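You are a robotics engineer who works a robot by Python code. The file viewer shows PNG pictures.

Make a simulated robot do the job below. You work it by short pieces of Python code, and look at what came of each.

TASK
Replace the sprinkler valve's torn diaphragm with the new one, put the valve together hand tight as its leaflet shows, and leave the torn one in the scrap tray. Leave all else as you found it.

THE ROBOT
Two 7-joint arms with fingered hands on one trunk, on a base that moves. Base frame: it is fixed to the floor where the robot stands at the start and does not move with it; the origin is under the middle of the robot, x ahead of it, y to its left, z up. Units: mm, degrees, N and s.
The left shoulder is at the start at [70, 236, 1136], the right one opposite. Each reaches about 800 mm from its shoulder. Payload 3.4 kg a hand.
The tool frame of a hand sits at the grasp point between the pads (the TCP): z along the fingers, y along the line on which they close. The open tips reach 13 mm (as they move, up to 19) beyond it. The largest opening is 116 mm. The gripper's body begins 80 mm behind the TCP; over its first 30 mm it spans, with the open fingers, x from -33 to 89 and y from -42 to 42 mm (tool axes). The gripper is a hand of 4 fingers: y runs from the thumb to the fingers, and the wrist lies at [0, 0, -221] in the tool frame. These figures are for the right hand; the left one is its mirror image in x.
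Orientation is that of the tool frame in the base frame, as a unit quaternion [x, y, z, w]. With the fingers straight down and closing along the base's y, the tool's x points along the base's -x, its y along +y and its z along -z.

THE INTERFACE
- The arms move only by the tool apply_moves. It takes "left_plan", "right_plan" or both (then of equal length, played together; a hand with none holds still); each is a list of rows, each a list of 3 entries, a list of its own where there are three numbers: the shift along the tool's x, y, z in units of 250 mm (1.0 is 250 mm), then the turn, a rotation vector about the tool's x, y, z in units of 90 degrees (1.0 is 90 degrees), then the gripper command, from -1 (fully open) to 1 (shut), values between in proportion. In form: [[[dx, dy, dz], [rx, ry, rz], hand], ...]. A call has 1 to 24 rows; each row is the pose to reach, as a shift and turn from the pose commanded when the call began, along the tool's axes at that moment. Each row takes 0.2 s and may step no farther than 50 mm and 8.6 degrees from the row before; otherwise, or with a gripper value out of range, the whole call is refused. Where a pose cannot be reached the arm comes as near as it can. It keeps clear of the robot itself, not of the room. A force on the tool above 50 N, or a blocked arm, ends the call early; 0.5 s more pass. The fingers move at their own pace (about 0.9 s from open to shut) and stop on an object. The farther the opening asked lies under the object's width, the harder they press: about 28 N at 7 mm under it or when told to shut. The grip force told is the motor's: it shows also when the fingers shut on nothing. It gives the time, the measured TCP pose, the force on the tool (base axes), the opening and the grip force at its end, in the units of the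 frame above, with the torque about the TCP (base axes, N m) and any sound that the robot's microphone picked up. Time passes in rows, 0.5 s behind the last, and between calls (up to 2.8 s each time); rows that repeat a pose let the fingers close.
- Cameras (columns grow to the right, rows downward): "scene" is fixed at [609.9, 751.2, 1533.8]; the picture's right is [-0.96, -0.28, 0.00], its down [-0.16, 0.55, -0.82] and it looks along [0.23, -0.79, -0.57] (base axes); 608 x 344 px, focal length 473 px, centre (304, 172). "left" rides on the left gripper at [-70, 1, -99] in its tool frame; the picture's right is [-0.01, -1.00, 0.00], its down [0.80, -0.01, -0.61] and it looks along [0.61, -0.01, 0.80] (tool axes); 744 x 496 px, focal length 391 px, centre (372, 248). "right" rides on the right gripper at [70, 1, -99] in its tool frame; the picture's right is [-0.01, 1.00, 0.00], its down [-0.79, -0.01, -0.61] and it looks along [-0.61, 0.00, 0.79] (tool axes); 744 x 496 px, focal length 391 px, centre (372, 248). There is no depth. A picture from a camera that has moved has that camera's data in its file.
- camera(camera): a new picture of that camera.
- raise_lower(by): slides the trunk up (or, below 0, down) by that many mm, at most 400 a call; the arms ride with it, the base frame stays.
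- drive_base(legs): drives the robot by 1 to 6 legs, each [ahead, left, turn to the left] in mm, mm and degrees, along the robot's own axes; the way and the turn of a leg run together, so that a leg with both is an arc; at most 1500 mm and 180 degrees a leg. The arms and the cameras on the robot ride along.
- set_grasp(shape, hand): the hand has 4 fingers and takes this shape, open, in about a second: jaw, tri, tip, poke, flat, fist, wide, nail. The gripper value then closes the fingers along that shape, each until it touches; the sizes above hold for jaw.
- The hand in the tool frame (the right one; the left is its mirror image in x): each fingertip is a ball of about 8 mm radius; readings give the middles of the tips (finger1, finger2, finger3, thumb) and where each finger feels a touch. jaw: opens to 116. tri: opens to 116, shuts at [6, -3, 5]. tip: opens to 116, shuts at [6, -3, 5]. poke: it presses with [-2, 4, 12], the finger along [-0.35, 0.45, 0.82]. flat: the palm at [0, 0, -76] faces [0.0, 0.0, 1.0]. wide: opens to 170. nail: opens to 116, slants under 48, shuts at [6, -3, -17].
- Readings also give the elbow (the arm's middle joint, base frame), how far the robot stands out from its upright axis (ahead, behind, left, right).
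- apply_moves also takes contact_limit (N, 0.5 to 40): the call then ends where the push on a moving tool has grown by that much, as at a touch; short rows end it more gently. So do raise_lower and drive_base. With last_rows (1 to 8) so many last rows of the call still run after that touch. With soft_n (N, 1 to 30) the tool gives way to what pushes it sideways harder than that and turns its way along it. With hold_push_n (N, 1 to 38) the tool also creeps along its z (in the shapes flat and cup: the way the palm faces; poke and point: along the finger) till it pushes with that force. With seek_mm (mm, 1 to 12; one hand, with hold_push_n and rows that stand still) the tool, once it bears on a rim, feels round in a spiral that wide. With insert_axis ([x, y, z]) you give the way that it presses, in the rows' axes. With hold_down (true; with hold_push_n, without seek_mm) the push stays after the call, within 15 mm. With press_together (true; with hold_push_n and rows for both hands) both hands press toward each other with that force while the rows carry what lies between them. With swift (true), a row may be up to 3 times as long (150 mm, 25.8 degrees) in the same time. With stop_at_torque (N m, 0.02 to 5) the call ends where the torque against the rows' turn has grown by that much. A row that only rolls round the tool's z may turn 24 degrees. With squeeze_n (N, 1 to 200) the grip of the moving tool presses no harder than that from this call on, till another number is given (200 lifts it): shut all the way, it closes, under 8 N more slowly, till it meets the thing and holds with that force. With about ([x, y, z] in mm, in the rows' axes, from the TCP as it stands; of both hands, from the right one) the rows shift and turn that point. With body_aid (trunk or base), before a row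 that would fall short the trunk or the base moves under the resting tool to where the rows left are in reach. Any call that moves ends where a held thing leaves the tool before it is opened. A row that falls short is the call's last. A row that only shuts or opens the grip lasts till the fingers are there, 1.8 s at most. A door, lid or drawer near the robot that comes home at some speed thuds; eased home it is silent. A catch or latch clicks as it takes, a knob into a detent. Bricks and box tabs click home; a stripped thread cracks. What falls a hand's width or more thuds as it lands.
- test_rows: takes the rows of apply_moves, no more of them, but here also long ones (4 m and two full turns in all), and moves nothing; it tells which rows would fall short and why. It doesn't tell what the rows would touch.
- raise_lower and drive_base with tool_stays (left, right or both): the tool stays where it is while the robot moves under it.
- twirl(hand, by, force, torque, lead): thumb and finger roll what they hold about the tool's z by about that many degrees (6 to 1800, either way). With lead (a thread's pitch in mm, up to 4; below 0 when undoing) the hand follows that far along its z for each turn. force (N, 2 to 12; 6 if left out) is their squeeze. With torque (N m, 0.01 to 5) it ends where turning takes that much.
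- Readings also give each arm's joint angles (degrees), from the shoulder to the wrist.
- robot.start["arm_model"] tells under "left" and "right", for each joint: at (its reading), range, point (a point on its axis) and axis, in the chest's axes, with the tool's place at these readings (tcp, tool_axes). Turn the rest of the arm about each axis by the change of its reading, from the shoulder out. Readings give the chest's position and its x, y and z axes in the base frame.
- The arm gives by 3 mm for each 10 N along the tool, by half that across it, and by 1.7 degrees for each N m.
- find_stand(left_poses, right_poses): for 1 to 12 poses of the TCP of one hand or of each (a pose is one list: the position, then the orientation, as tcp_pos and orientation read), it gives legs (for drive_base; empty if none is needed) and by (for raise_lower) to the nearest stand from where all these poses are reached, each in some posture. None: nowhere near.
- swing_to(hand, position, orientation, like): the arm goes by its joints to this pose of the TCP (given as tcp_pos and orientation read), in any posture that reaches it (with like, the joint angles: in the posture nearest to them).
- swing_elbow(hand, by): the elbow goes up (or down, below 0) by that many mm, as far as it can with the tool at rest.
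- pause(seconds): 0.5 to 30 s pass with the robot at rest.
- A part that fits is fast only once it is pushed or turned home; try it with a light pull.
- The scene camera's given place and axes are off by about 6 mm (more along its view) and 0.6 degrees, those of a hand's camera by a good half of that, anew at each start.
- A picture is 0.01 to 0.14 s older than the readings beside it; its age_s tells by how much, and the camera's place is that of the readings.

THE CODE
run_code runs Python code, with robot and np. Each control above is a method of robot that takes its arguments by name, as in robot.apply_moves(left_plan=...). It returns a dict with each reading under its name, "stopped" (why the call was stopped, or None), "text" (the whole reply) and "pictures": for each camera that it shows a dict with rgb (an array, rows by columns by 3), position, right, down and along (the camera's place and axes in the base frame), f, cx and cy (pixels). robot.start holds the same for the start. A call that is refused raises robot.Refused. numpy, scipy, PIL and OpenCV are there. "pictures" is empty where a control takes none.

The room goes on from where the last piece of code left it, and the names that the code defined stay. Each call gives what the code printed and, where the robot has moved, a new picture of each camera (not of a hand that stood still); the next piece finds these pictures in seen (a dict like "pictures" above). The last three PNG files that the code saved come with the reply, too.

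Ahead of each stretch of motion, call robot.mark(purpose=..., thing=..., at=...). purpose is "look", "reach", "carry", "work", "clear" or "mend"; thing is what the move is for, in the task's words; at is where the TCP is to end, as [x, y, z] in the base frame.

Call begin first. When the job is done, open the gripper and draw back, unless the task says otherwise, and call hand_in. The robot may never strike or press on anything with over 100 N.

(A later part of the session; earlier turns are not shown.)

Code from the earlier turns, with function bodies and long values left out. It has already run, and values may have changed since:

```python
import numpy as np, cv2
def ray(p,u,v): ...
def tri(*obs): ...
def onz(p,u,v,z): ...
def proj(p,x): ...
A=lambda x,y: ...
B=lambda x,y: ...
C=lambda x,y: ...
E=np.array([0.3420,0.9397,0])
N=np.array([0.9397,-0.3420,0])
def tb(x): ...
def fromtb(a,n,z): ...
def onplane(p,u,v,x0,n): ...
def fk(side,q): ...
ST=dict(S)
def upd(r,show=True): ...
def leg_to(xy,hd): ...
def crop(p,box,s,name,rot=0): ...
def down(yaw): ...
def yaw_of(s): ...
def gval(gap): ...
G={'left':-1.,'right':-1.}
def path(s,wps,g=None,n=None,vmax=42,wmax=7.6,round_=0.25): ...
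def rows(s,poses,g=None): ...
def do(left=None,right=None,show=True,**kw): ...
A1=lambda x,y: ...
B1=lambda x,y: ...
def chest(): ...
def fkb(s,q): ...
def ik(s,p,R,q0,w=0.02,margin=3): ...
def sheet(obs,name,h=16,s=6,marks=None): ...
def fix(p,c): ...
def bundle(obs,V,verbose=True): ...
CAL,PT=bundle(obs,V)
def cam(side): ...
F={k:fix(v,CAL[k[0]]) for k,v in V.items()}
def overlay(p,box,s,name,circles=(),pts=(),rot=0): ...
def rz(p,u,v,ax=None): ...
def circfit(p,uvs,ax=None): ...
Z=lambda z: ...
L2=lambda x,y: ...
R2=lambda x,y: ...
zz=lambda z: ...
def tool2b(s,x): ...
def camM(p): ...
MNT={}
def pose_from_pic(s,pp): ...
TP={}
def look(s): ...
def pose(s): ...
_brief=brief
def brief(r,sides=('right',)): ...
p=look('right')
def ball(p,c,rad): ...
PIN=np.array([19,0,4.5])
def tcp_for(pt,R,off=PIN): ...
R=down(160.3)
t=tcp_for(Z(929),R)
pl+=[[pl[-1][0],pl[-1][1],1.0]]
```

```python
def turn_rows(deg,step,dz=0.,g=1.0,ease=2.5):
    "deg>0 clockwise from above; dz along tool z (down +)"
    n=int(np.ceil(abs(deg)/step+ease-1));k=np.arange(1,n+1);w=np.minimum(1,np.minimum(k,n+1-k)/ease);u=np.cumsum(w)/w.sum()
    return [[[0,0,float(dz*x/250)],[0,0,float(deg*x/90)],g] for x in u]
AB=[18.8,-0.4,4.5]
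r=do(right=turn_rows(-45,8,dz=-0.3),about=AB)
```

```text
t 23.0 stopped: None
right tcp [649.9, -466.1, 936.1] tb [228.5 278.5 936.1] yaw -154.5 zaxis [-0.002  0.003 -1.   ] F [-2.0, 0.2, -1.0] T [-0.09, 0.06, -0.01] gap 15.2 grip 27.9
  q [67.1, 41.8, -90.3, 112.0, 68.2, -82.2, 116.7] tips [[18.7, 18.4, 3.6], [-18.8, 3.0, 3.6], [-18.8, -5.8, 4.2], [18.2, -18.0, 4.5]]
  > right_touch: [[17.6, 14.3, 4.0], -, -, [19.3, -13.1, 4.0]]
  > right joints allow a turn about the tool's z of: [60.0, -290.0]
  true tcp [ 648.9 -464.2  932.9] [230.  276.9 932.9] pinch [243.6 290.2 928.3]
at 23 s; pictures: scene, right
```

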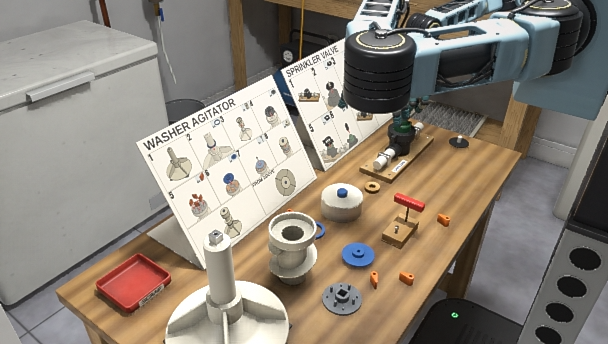

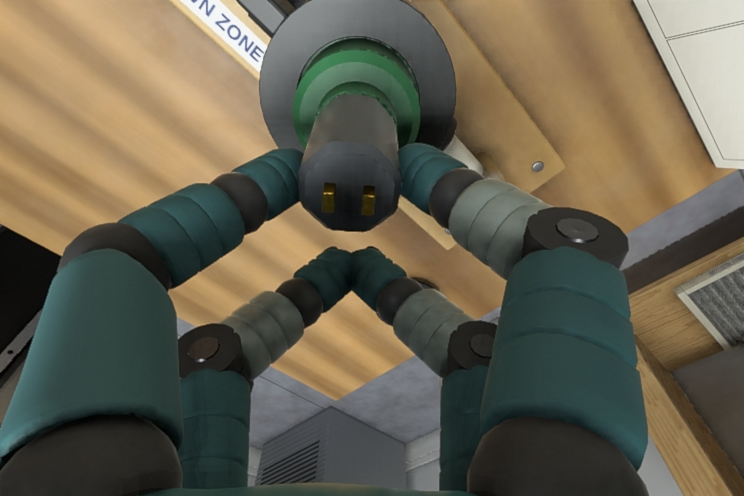

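```python
try:
    r=do(right=turn_rows(-280,15,dz=-2.5),about=AB)
except robot.Refused as e:
    print(e)
    r=do(right=turn_rows(-140,8,dz=-1.3),about=AB)
    r=do(right=turn_rows(-140,8,dz=-1.2),about=AB)
pL=look('left');crop(pL,(350,290,480,440),6,'a.png',180)
```

```text
row 2 steps farther than a row can; nothing moved
t 27.4 stopped: None
right tcp [684.1, -461.4, 935.8] tb [244.7 309.1 935.8] yaw -14.4 zaxis [ 0.005 -0.002 -1.   ] F [0.1, -3.5, -0.1] T [-0.04, -0.08, -0.01] gap 15.1 grip 27.6
  q [78.1, 35.6, -100.7, 103.8, 75.5, -75.3, -24.2] tips [[18.3, 17.7, 4.0], [-18.8, 3.0, 3.6], [-18.8, -5.8, 4.2], [19.1, -18.5, 3.3]]
  > right_touch: [[18.2, 13.9, 3.6], -, -, [19.5, -14.3, 4.6]]
  > right joints allow a turn about the tool's z of: [200.0, -150.0]
  true tcp [ 684.9 -460.9  934.5] [245.4 309.6 934.5] pinch [243.5 290.7 929.9]
t 31.8 stopped: None
right tcp [655.5, -440.6, 937.7] tb [254.4 275.1 937.7] yaw 125.2 zaxis [-0.001  0.005 -1.   ] F [-1.5, -0.9, -3.1] T [0.09, 0.14, -0.04] gap 15.1 grip 28.6
  q [84.6, 35.0, -109.4, 110.6, 77.5, -70.5, -156.3] tips [[18.3, 17.7, 4.0], [-18.8, 3.0, 3.6], [-18.8, -5.8, 4.2], [18.2, -19.5, 4.1]]
  > right_touch: [[17.8, 14.0, 4.1], -, -, [18.7, -14.9, 3.7]]
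  > right joints allow a turn about the tool's z of: [360.0, -10.0]
  true tcp [ 655.9 -442.7  935.3] [252.6 276.2 935.3] pinch [241.7 291.8 930.7]
at 32 s; pictures: scene, right, a.png
```

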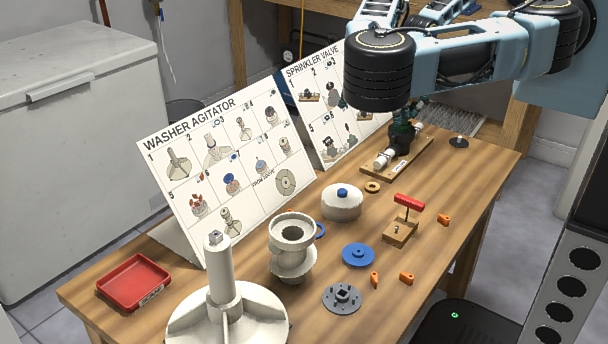

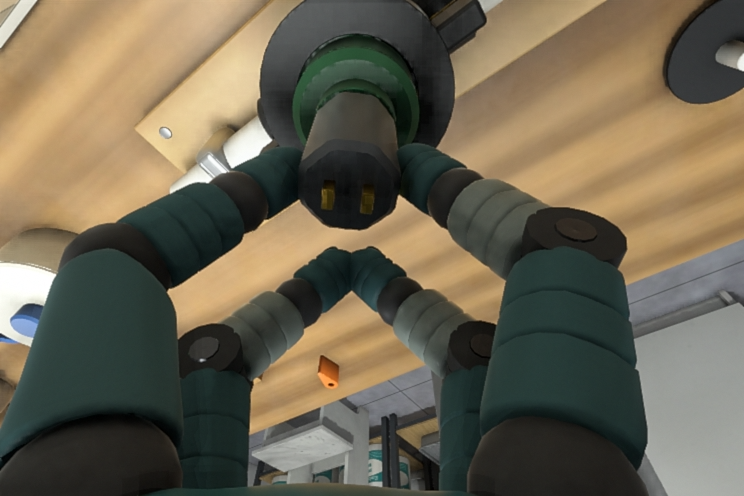

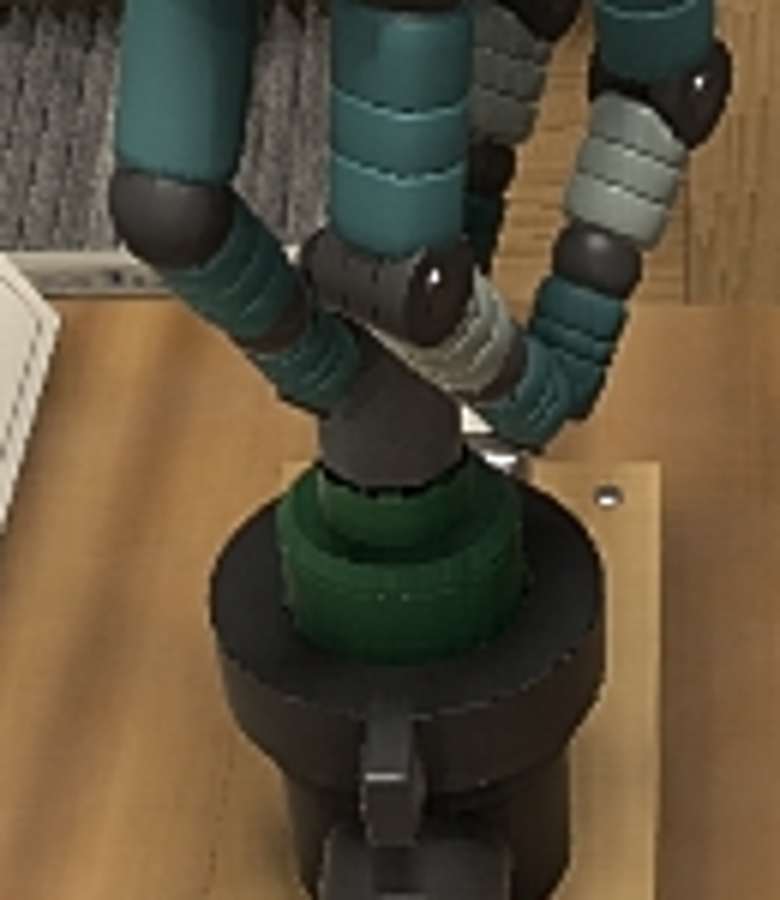

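```python
go=gval(46)
pl=[[[0,0,0],[0,0,0],go]]+turn_rows(316,20,dz=0.5,g=go)
pl+=[pl[-1]]
r=do(right=pl,about=AB,swift=True)
```

```text
t 37.5 stopped: None
right tcp [647.5, -454.9, 937.9] tb [238.2 272.4 937.9] yaw 169.3 zaxis [-0.003  0.003 -1.   ] F [-0.1, -0.4, -0.3] T [0.01, 0.03, 0.0] gap 46.4 grip 0.0
  q [65.0, 40.3, -87.8, 112.5, 67.1, -84.3, 154.1] tips [[18.9, 30.9, 4.7], [-19.1, 30.3, 4.2], [-19.1, -29.9, 4.9], [17.6, -30.9, 3.1]]
  > right joints allow a turn about the tool's z of: [20.0, -330.0]
  true tcp [ 647.4 -452.2  936.4] [240.7 271.4 936.4] pinch [243.8 290.1 931.8]
at 38 s; pictures: scene, right
```

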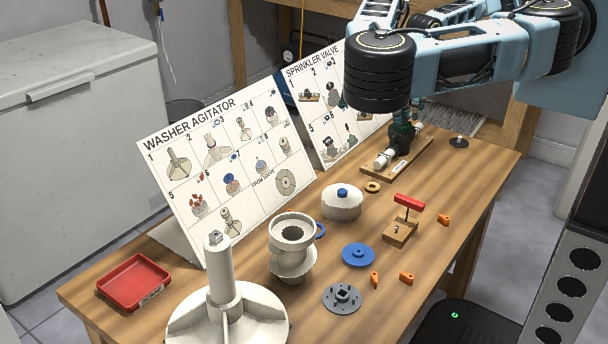

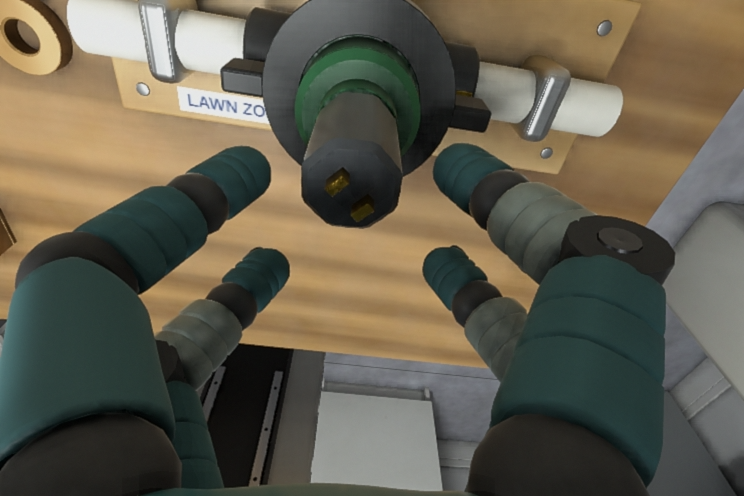

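```python
shut=[[0,0,0],[0,0,0],1.0]
r=do(right=[shut,shut]+turn_rows(-160,8.2,dz=-2.2),about=AB)
```

```text
t 43.7 stopped: None
right tcp [681.9, -466.8, 937.4] tb [238.8 308.8 937.4] yaw -30.3 zaxis [-0. -0. -1.] F [-2.1, -1.6, -3.4] T [-0.09, -0.13, 0.02] gap 16.4 grip 27.7
  q [77.5, 36.7, -99.8, 104.2, 75.5, -75.9, -9.0] tips [[19.2, 18.6, 4.1], [-19.6, 5.1, 2.9], [-19.2, -4.3, 2.7], [17.9, -17.9, 3.1]]
  > right_touch: [[19.4, 14.2, 4.3], -, -, [18.6, -14.5, 2.5]]
  > right joints allow a turn about the tool's z of: [210.0, -160.0]
  true tcp [ 682.8 -465.6  935.8] [240.3 309.2 935.8] pinch [243.7 290.6 931.3]
at 44 s; pictures: scene, right
```

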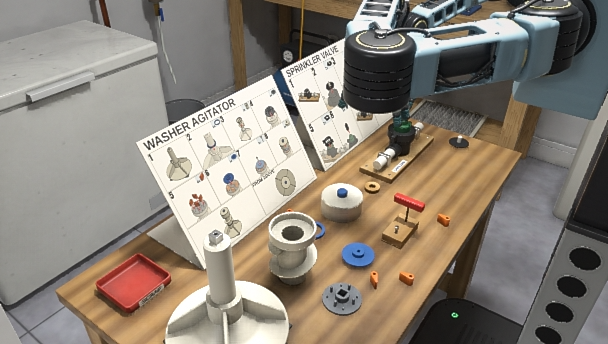

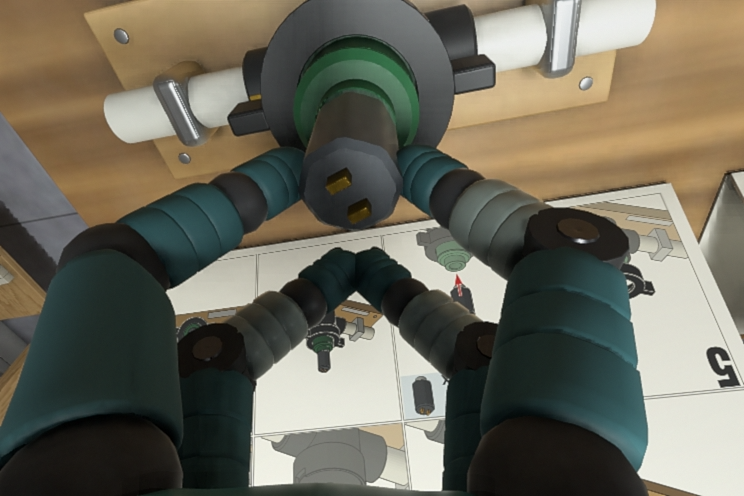

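```python
r=do(right=turn_rows(-152,8.2,dz=-1.2),about=AB)
pL=look('left');crop(pL,(350,290,480,440),6,'a.png',180)
```

```text
t 48.3 stopped: None
right tcp [655.1, -440.5, 937.9] tb [254.4 274.7 937.9] yaw 121.2 zaxis [-0.008  0.006 -1.   ] F [0.7, 0.0, -3.1] T [0.11, 0.05, 0.0] gap 16.4 grip 28.0
  q [85.3, 34.9, -109.3, 110.6, 78.5, -70.9, -152.4] tips [[18.2, 18.3, 3.2], [-19.6, 5.1, 2.9], [-19.2, -4.3, 2.7], [17.9, -17.9, 3.1]]
  > right_touch: [[19.0, 14.3, 4.4], -, -, [18.6, -13.5, 2.8]]
  > right joints allow a turn about the tool's z of: [330.0, -20.0]
  true tcp [ 655.8 -441.2  937.1] [253.9 275.6 937.1] pinch [242.  290.3 932.5]
at 48 s; pictures: scene, right, a.png
```

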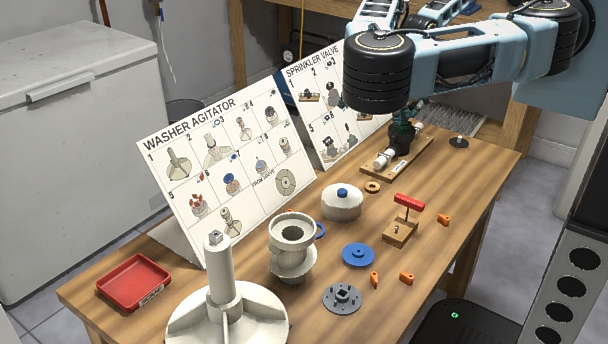

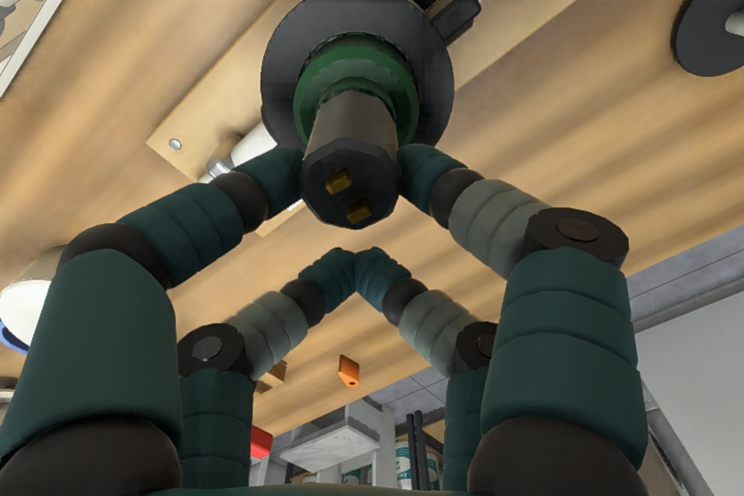

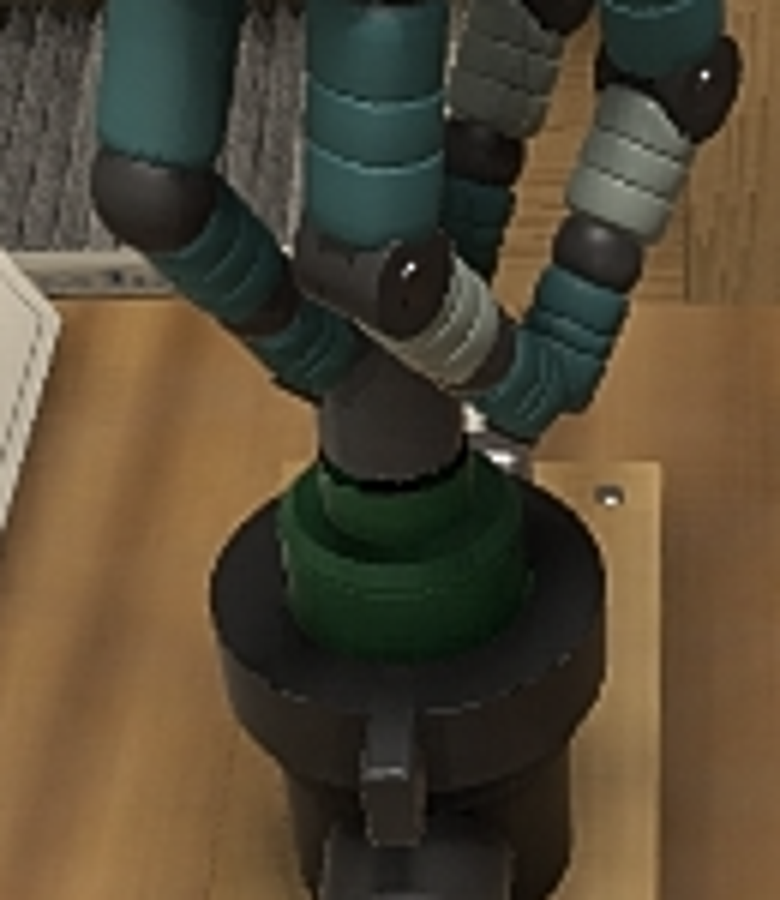

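```python
pl=[[[0,0,0],[0,0,0],go]]+turn_rows(282,20,dz=1.5,g=go)
r=do(right=pl,about=AB,swift=True)
p=look('right');crop(p,(280,110,420,250),5,'a.png')
r=do(right=[shut,shut],show=False)
r=do(right=turn_rows(-150,8.2,dz=-2.5,ease=3.5),about=AB)
```

```text
t 53.2 stopped: None
right tcp [647.6, -462.7, 939.1] tb [230.9 275.2 939.1] yaw -160.4 zaxis [-0.004  0.005 -1.   ] F [-0.2, 0.7, 0.1] T [0.0, 0.01, 0.01] gap 45.6 grip 0.1
  q [68.0, 41.9, -90.6, 112.6, 69.1, -82.3, 123.0] tips [[19.3, 31.5, 5.0], [-19.2, 30.6, 5.4], [-17.7, -31.4, 4.9], [18.8, -30.2, 4.8]]
  > right joints allow a turn about the tool's z of: [50.0, -300.0]
  true tcp [ 648.5 -461.5  939.1] [232.4 275.6 939.1] pinch [244.5 290.2 934.5]
t 59.7 stopped: None
right tcp [683.7, -460.8, 940.3] tb [245.1 308.5 940.3] yaw -10.5 zaxis [ 0.002 -0.001 -1.   ] F [-1.2, -1.6, -1.7] T [0.0, -0.07, 0.0] gap 16.9 grip 28.2
  q [78.3, 35.6, -100.1, 104.1, 76.1, -76.0, -28.0] tips [[18.7, 17.6, 4.0], [-19.0, 5.0, 4.9], [-19.1, -4.7, 2.7], [17.6, -18.9, 2.6]]
  > right_touch: [[18.2, 14.7, 3.9], -, -, [18.6, -14.8, 3.1]]
  > right joints allow a turn about the tool's z of: [200.0, -140.0]
  true tcp [ 685.3 -461.6  939.7] [244.9 310.2 939.7] pinch [241.8 291.5 935.1]
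at 60 s; pictures: scene, right, a.png
```

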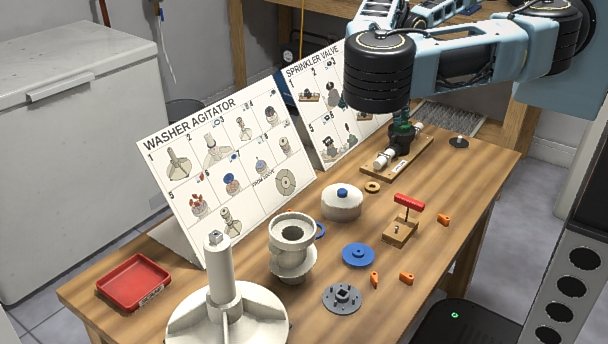

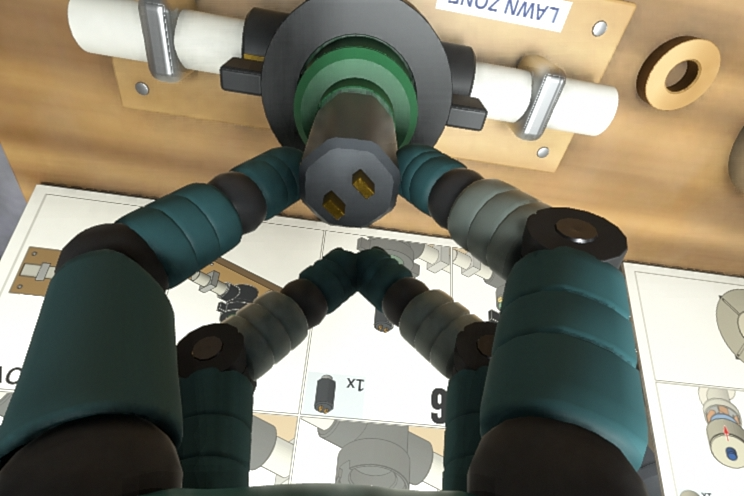

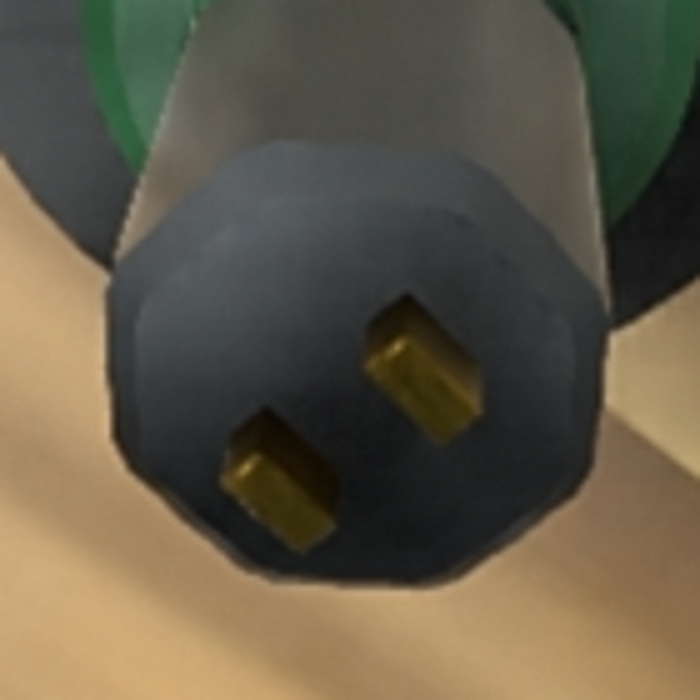

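```python
r=do(right=turn_rows(-132,8.2,dz=-2.5),about=AB)
pL=look('left');crop(pL,(350,290,480,440),6,'a.png',180)
```

```text
t 63.8 stopped: None
right tcp [656.0, -441.4, 942.3] tb [253.8 275.8 942.3] yaw 121.4 zaxis [-0.008  0.01  -1.   ] F [2.1, -0.3, -7.5] T [0.15, 0.09, -0.01] gap 16.9 grip 28.0
  q [85.1, 35.2, -108.6, 110.8, 78.7, -71.4, -152.9] tips [[18.7, 17.6, 4.0], [-19.0, 5.0, 4.9], [-19.1, -4.7, 2.7], [19.5, -19.5, 3.3]]
  > right_touch: [[17.4, 13.5, 3.5], -, -, [18.7, -14.4, 3.3]]
  > right joints allow a turn about the tool's z of: [330.0, -20.0]
  true tcp [ 657.1 -440.5  940.3] [255.1 276.6 940.3] pinch [243.3 291.4 935.5]
at 64 s; pictures: scene, right, a.png
```

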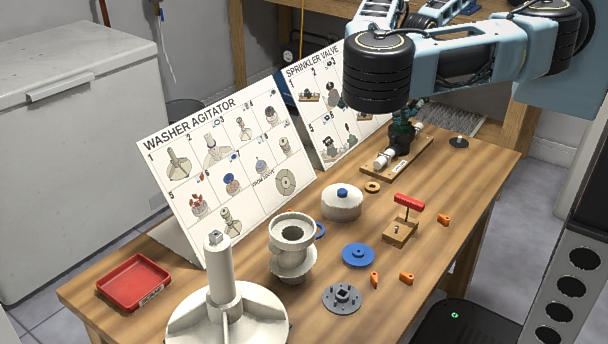

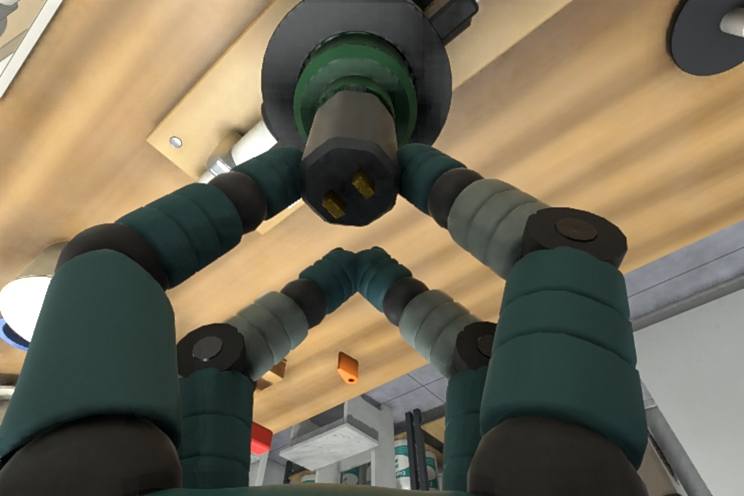

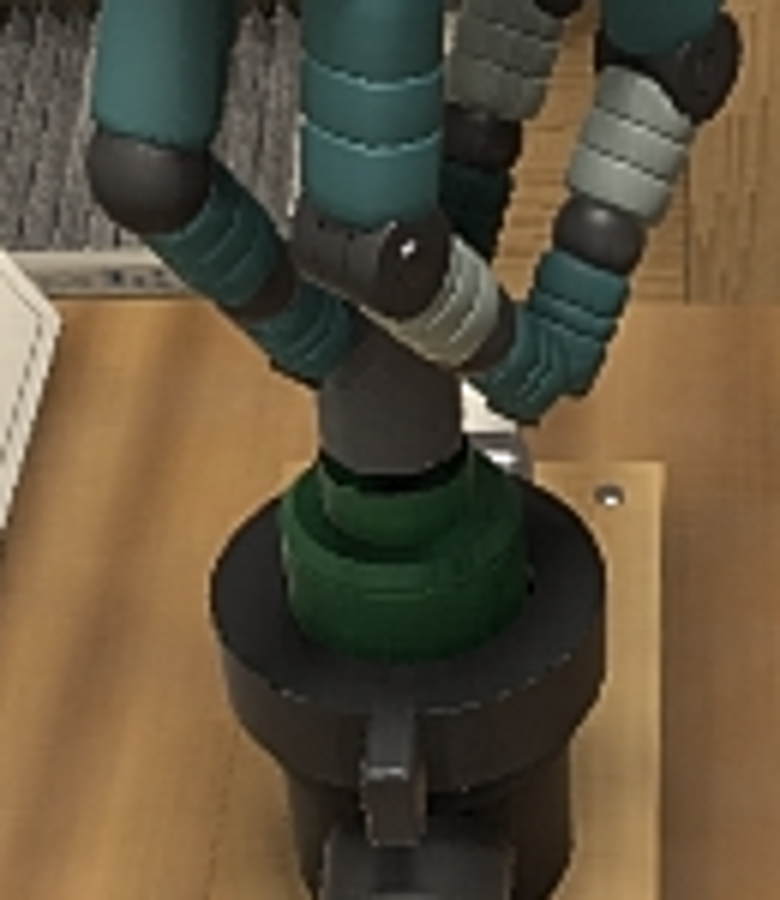

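```python
pl=[[[0,0,2/250],[0,0,0],1.0],[[0,0,2/250],[0,0,0],go]]+[[[0,0,a[0][2]+2/250],a[1],a[2]] for a in turn_rows(273,20,dz=3.2,g=go)]
r=do(right=pl,about=AB,swift=True)
r=do(right=[shut,shut],show=False)
r=do(right=turn_rows(-150,8.2,dz=-3.0,ease=3.5),about=AB)
```

```text
t 68.8 stopped: None
right tcp [650.1, -466.3, 941.2] tb [228.4 278.8 941.2] yaw -151.5 zaxis [-0.001  0.003 -1.   ] F [-0.1, 0.4, -0.2] T [0.02, 0.01, 0.03] gap 46.4 grip 0.2
  q [69.7, 42.1, -92.0, 112.5, 69.9, -81.4, 114.1] tips [[18.8, 30.7, 5.0], [-18.5, 30.0, 4.9], [-19.2, -29.8, 3.7], [18.6, -30.4, 3.9]]
  > right joints allow a turn about the tool's z of: [60.0, -290.0]
  true tcp [ 650.7 -465.3  939.4] [229.6 279.  939.4] pinch [243.8 291.6 934.9]
t 75.6 stopped: None
right tcp [684.3, -457.1, 939.8] tb [248.8 307.8 939.8] yaw -1.4 zaxis [-0.002  0.    -1.   ] F [-0.6, -0.3, -3.2] T [0.02, -0.12, -0.02] gap 17.8 grip 28.2
  q [79.4, 35.1, -101.1, 104.1, 76.8, -75.6, -36.4] tips [[19.4, 17.9, 4.0], [-19.6, 4.9, 2.7], [-19.2, -4.8, 3.2], [18.8, -19.4, 2.6]]
  > right_touch: [[18.1, 12.8, 4.5], -, -, [18.6, -14.1, 3.3]]
  > right joints allow a turn about the tool's z of: [210.0, -130.0]
  true tcp [ 685.9 -456.6  939.3] [249.8 309.1 939.3] pinch [243.7 291.1 934.8]
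at 76 s; pictures: scene, right
```

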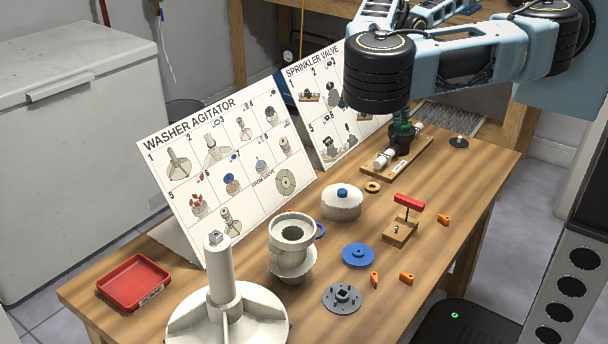

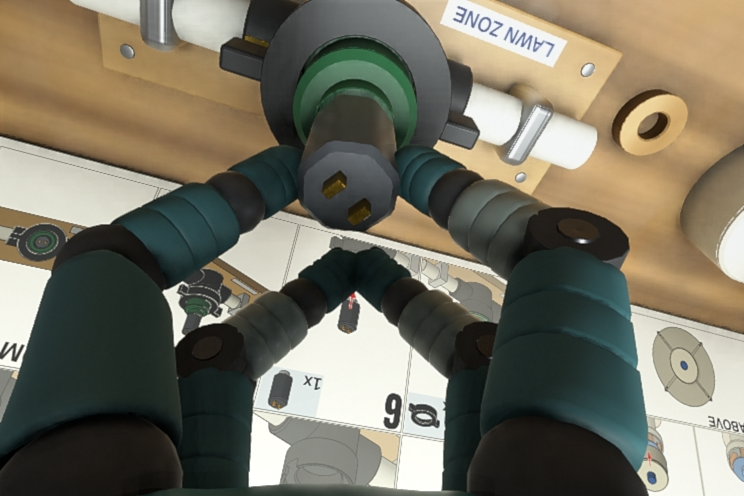

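```python
r=do(right=turn_rows(-124,8.2,dz=-1.2),about=AB)
pL=look('left');crop(pL,(350,290,480,440),6,'a.png',180)
```

```text
t 79.5 stopped: None
right tcp [655.1, -440.5, 943.6] tb [254.4 274.7 943.6] yaw 122.4 zaxis [-0.001  0.003 -1.   ] F [0.2, -0.4, -0.6] T [0.0, 0.02, 0.0] gap 17.7 grip 27.9
  q [85.9, 35.2, -109.0, 111.4, 78.7, -71.3, -153.4] tips [[19.4, 17.9, 4.0], [-19.6, 4.9, 2.7], [-19.2, -4.8, 3.2], [18.3, -18.9, 3.3]]
  > right_touch: [[17.9, 13.1, 4.3], -, -, [18.4, -13.7, 3.1]]
  > right joints allow a turn about the tool's z of: [330.0, -20.0]
  true tcp [ 656.1 -441.4  942.2] [253.9 275.9 942.2] pinch [242.4 291.  937.7]
at 80 s; pictures: scene, right, a.png
```

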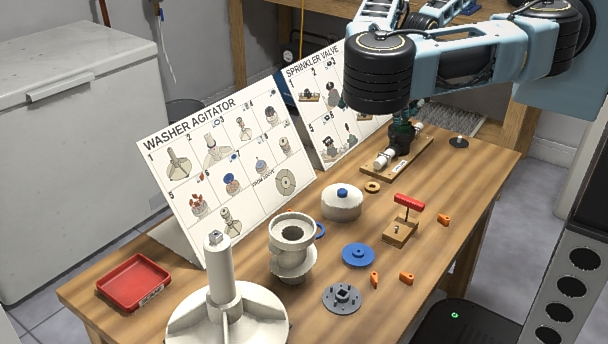

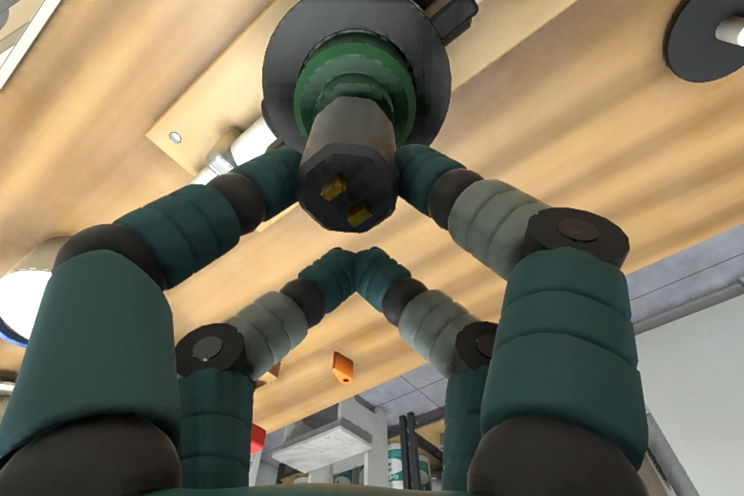

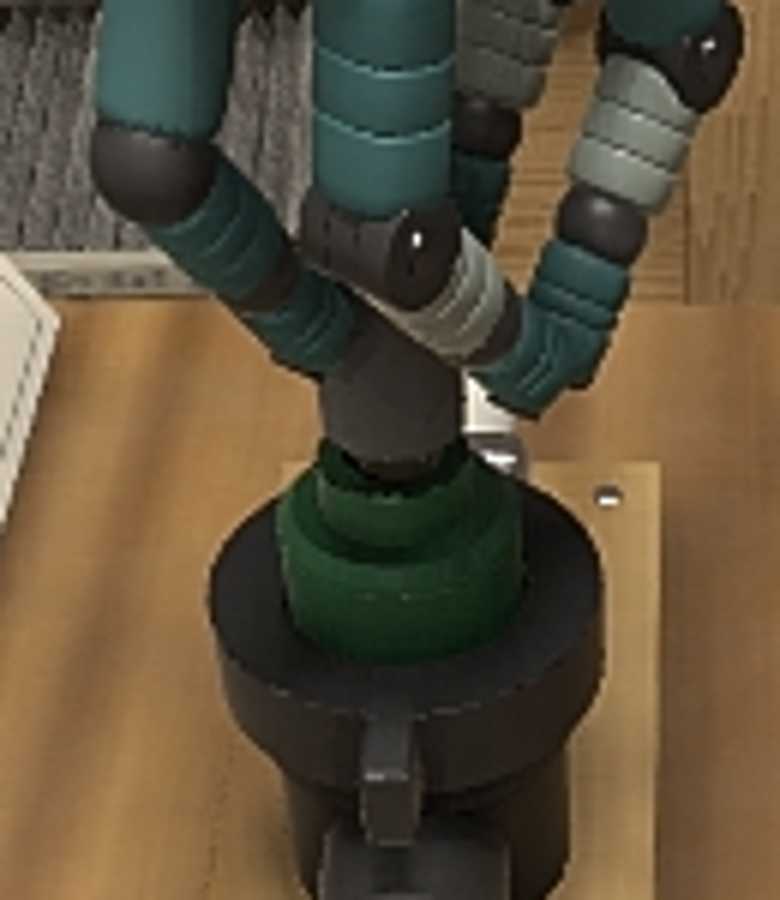

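```python
WR=PT['wr'].copy()
print('hole',circfit(F['l2'],[L2(352,1270),L2(440,1270),L2(396,1231),L2(396,1310)],ax=WR))
print('outer',circfit(F['l2'],[L2(304,1270),L2(491,1270),L2(396,1184),L2(396,1357)],ax=WR))
p0,R0=pose('right');R=down(70)
t=tcp_for(WR+[0,0,62],R)
robot.mark(purpose='carry',thing='solenoid to the wooden holder',at=t.tolist())
r=do(right=[[[0,0,-d/250],[0,0,0],1.0] for d in (3,8,14,20)],contact_limit=8)
if not r['stopped']:
    p0,R0=pose('right')
    prr=path('right',[(p0+[0,0,10],R0),(np.r_[t[:2],960],R),(t,R)],n=14)
    pll=path('left',[(fromtb(625,245,1075),down(70)),(fromtb(630,245,1075),down(70))],n=14)
    pll=path('left',[(fromtb(625,245,1075),down(70))],n=6);pll+=[pll[-1]]*8
    print(robot.test_rows(left_plan=rows('left',pll),right_plan=rows('right',prr))['text'])
```

```text
hole (array([ 184.4, 1173.7]), array([0., 0., 0., 0.]))
outer (array([ 184.4, 1173.7]), array([0., 0., 0., 0.]))
t 81.0 stopped: None
right tcp [655.9, -441.4, 963.6] tb [253.8 275.7 963.6] yaw 122.4 zaxis [ 0.001  0.003 -1.   ] F [-0.7, 0.1, -0.6] T [0.01, -0.01, 0.01] gap 17.4 grip 27.8
  q [87.8, 36.2, -107.4, 113.0, 80.7, -73.3, -153.5] tips [[19.4, 17.9, 4.0], [-19.6, 4.9, 2.7], [-19.2, -4.8, 3.2], [19.3, -19.1, 2.3]]
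  > right_touch: [[18.0, 13.7, 4.5], -, -, [18.6, -13.7, 3.1]]
  > right joints allow a turn about the tool's z of: [330.0, -20.0]
  true tcp [ 656.6 -440.3  961.3] [255.  276.  961.3] pinch [243.5 291.  956.7]
every row is in reach
left fingertips at the last pose, as now bent (base frame): [[697.0, -44.0, 1070.0], [684.0, -79.0, 1070.0], [809.0, -124.0, 1070.0], [822.0, -88.0, 1070.0]]
right fingertips at the last pose, as now bent (base frame): [[695.0, -266.0, 855.0], [720.0, -235.0, 856.0], [730.0, -238.0, 856.0], [730.0, -279.0, 856.0]]
at 81 s; pictures: scene, right
```

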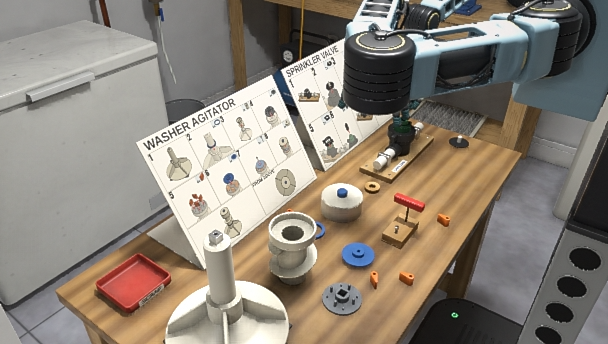

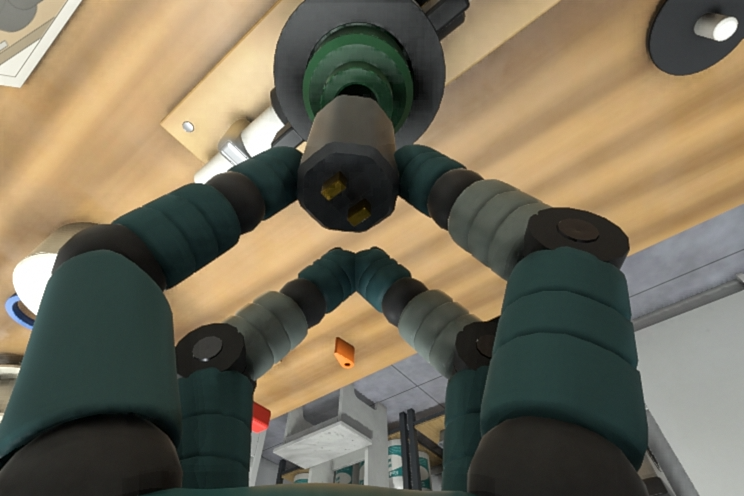

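```python
pL=look('left')
overlay(pL,(370,320,460,410),10,'a.png',[(Z(903),13.5,'red'),(Z(903),8.5,'yellow'),(Z(931),13.5,'cyan'),(Z(923),7.8,'magenta')],rot=180)
overlay(pL,(370,135,430,195),12,'b.png',[(WR,19,'red'),(WR,9,'yellow'),(WR-[0,0,10],19,'cyan')],rot=180)
```

```text
at 81 s; pictures: a.png, b.png
```

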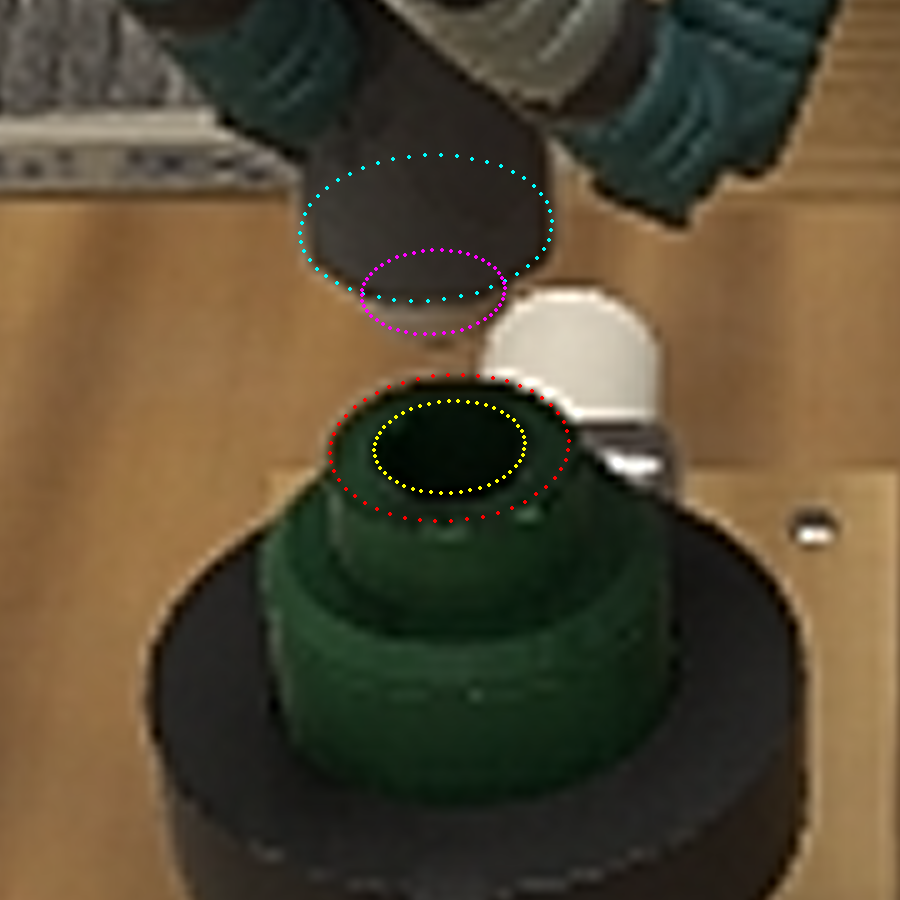

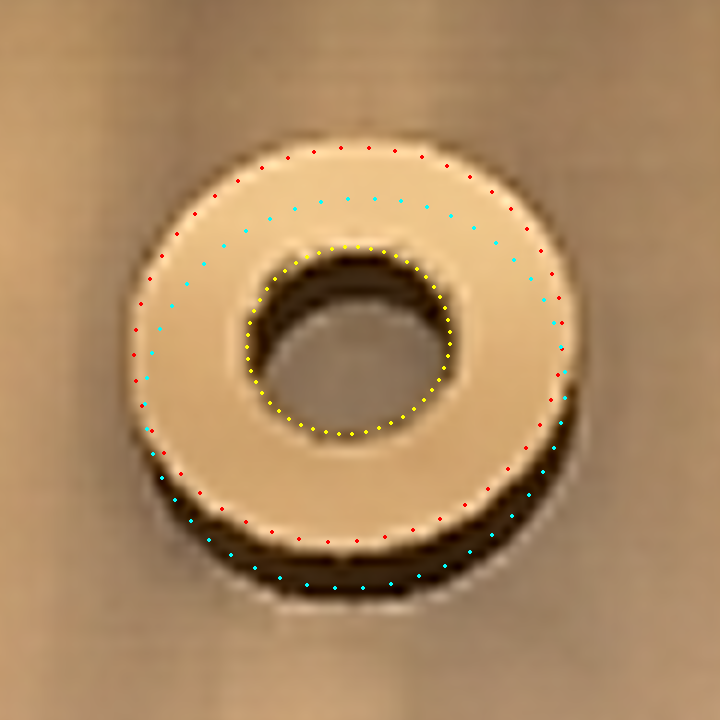

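```python
t=tcp_for(WR+[0,0,50],R);p0,R0=pose('right')
prr=path('right',[(p0+[0,0,8],R0),(np.r_[t[:2],950],R),(t,R)],n=14)
r=do(left=rows('left',pll),right=rows('right',prr))
pL=look('left');p=look('right')
pc=tool2b('right',PIN)
cs=[(WR,20,'red'),(WR,9.2,'yellow'),(pc-[0,0,26],13.5,'cyan'),(pc-[0,0,35],8,'magenta'),(pc+[0,0,11.5],13.5,'cyan')]
u=proj(pL,WR);overlay(pL,(u[0]-50,u[1]-35,u[0]+50,u[1]+65),9,'a.png',cs,rot=180)
overlay(p,(270,0,440,240),5,'b.png',cs)
```

```text
t 84.6 stopped: None
left tcp [754.4, -82.9, 1074.9] tb [ 624.4  245.7 1074.9] yaw 70.2 zaxis [-0.     0.003 -1.   ] F [0.8, -0.8, 0.5] T [0.01, -0.01, 0.02] gap 115.8 grip 0.1
  q [83.3, 77.4, -82.6, 130.4, -90.8, 91.6, 52.8] tips [[-19.1, 66.2, 5.6], [18.8, 66.1, 5.1], [19.0, -65.3, 4.8], [-19.2, -65.7, 5.4]]
right tcp [718.6, -253.0, 846.7] tb [452.3 270.2 846.7] yaw 70.1 zaxis [-0.001 -0.    -1.   ] F [-0.6, -0.5, 0.3] T [0.01, 0.06, -0.01] gap 17.7 grip 28.0
  q [68.0, -8.3, -108.2, 65.6, 75.1, -68.2, -99.4] tips [[19.4, 17.9, 4.0], [-19.6, 4.9, 2.7], [-19.2, -4.8, 3.2], [19.3, -19.1, 2.3]]
  > right_touch: [[18.2, 12.8, 4.3], -, -, [18.3, -14.8, 3.3]]
  > left joints allow a turn about the tool's z of: [220.0, -120.0]
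  > right joints allow a turn about the tool's z of: [280.0, -70.0]
  true tcp [ 753.5  -82.3 1075.5] [ 624.6  244.6 1075.5] pinch [ 643.7  244.5 1071.1]
  true tcp [ 718.9 -253.1  846. ] [452.2 270.5 846. ] pinch [433.2 270.5 841.5]
at 85 s; pictures: scene, right, left, a.png, b.png
```

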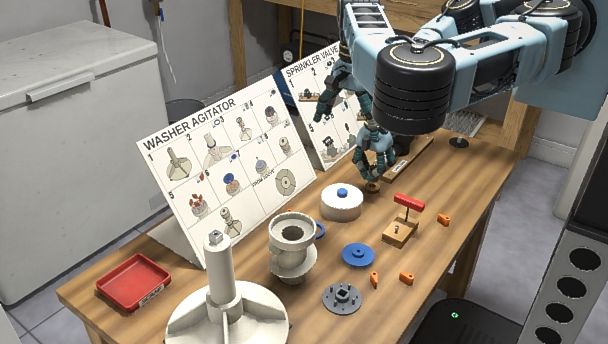

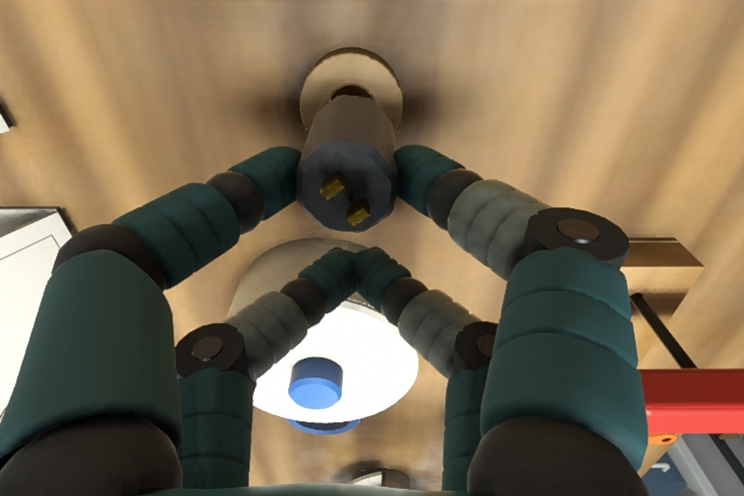

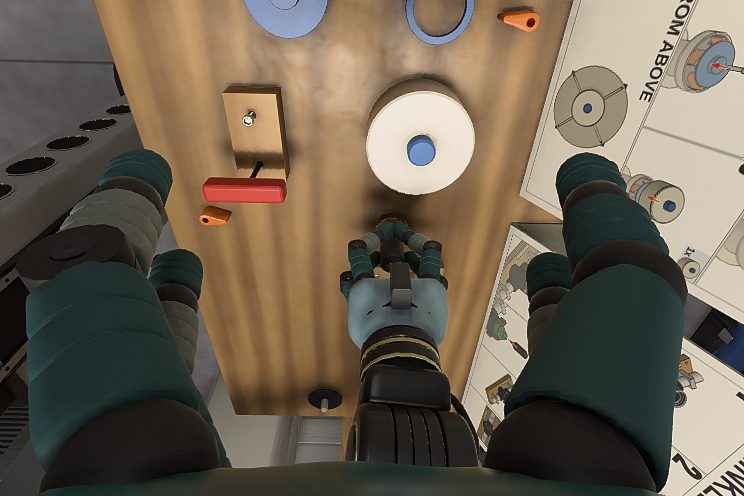

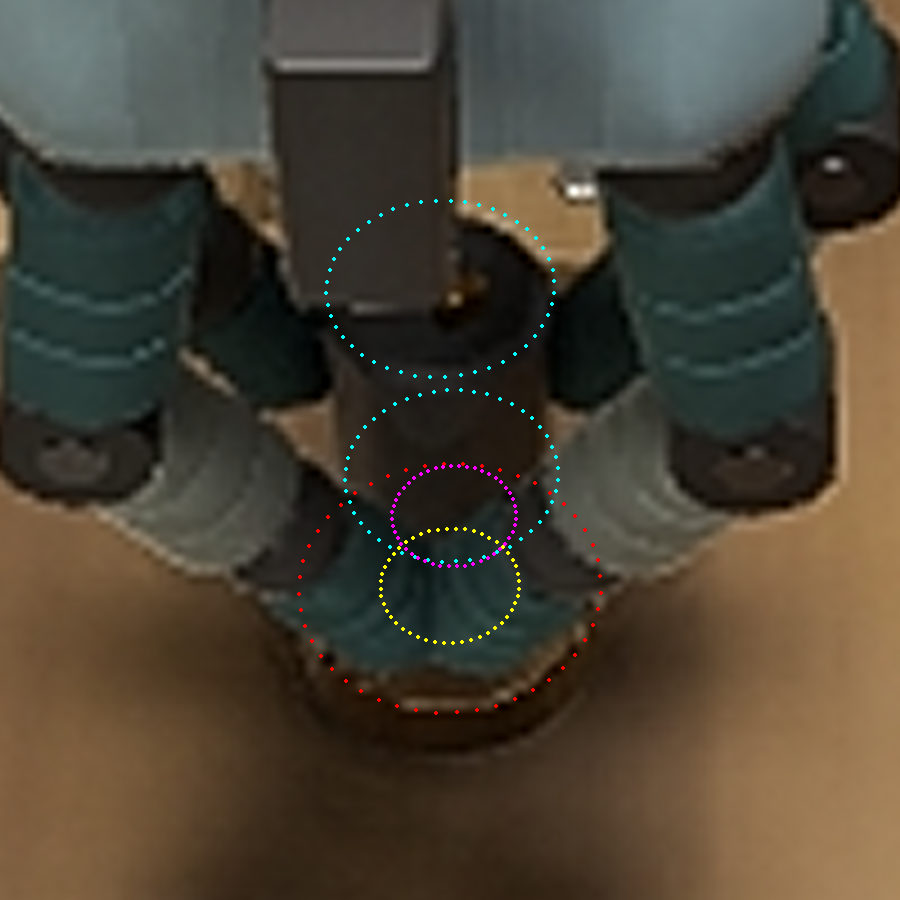

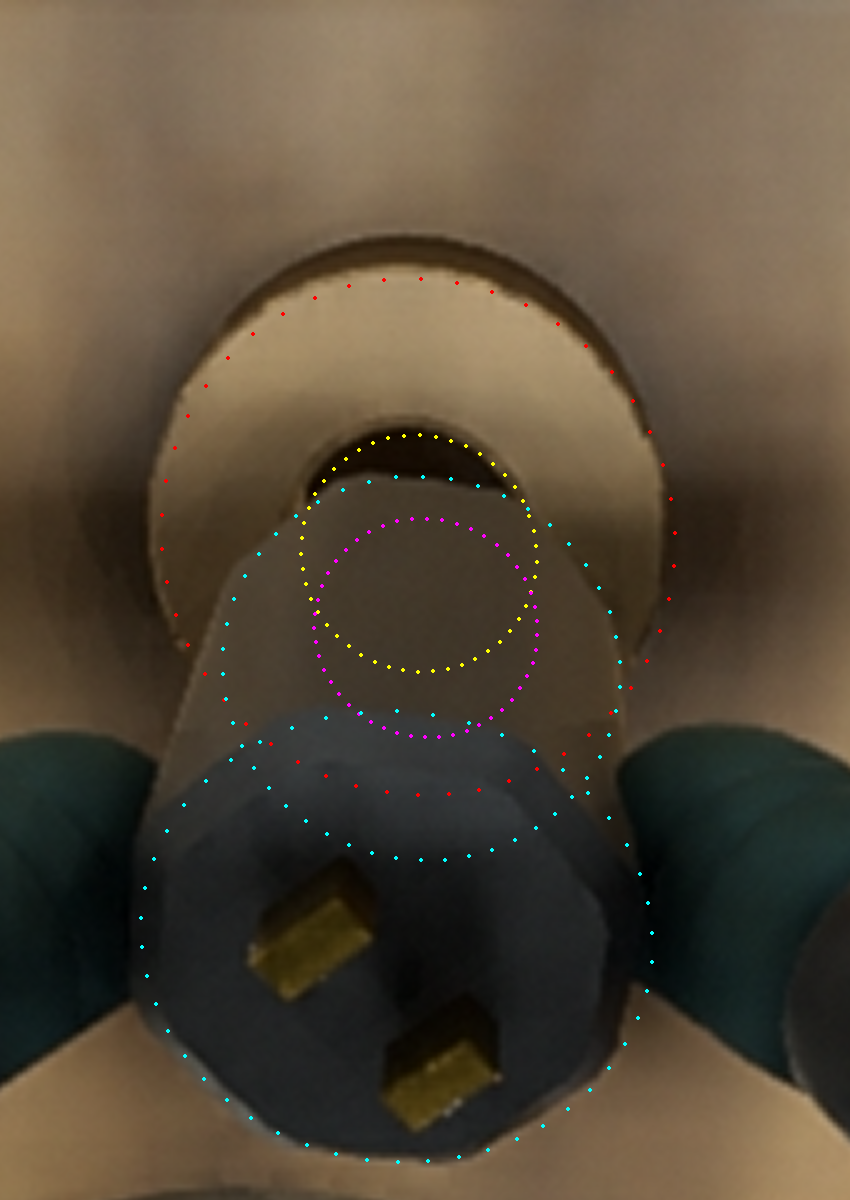

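```python
def rel_rows(s,ds,g=None):
    "rows for shifts given in base axes"
    R0=pose(s)[1];return [[(R0.inv().apply(np.array(d,float))/250).tolist(),[0,0,0],G[s] if g is None else g] for d in ds]
UP=np.array([0,0,1.])
c=-0.9*E+1.6*N
robot.mark(purpose='carry',thing='solenoid into the wooden holder',at=(pose('right')[0]+c-25*UP).tolist())
r=do(right=rel_rows('right',[c-d*UP for d in (5,10,14,17,20,22,24,25.5,27)]),contact_limit=3)
p=look('right');pc=tool2b('right',PIN);WR2=WR-1.0*E+0.85*N
overlay(p,(270,0,440,240),5,'b.png',[(WR2,20,'red'),(pc-[0,0,26],13.5,'cyan')])
```

```text
t 87.0 stopped: stopped in row 9 (right hand): the force on the tool changed by as much as was asked; the commanded pose now lies on the row's line, as far along as the tool got
right tcp [719.6, -254.6, 823.8] tb [451.1 271.7 823.8] yaw 70.1 zaxis [-0.003 -0.    -1.   ] F [-0.6, 0.0, 0.5] T [-0.01, 0.03, -0.02] gap 17.7 grip 28.3
  q [65.8, -10.3, -110.4, 60.2, 75.6, -65.3, -101.7] tips [[19.4, 17.9, 4.0], [-19.6, 4.9, 2.7], [-19.2, -4.8, 3.2], [19.3, -19.1, 2.3]]
  > right_touch: [[18.5, 12.8, 4.0], -, -, [18.7, -14.3, 2.8]]
  > right joints allow a turn about the tool's z of: [290.0, -70.0]
  > stopped in row 9 (right hand): the force on the tool changed by as much as was asked; the commanded pose now lies on the row's line, as far along as the tool got
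  true tcp [ 720.6 -254.6  822.8] [451.4 272.7 822.8] pinch [432.4 272.7 818.3]
at 87 s; pictures: scene, right, b.png
```

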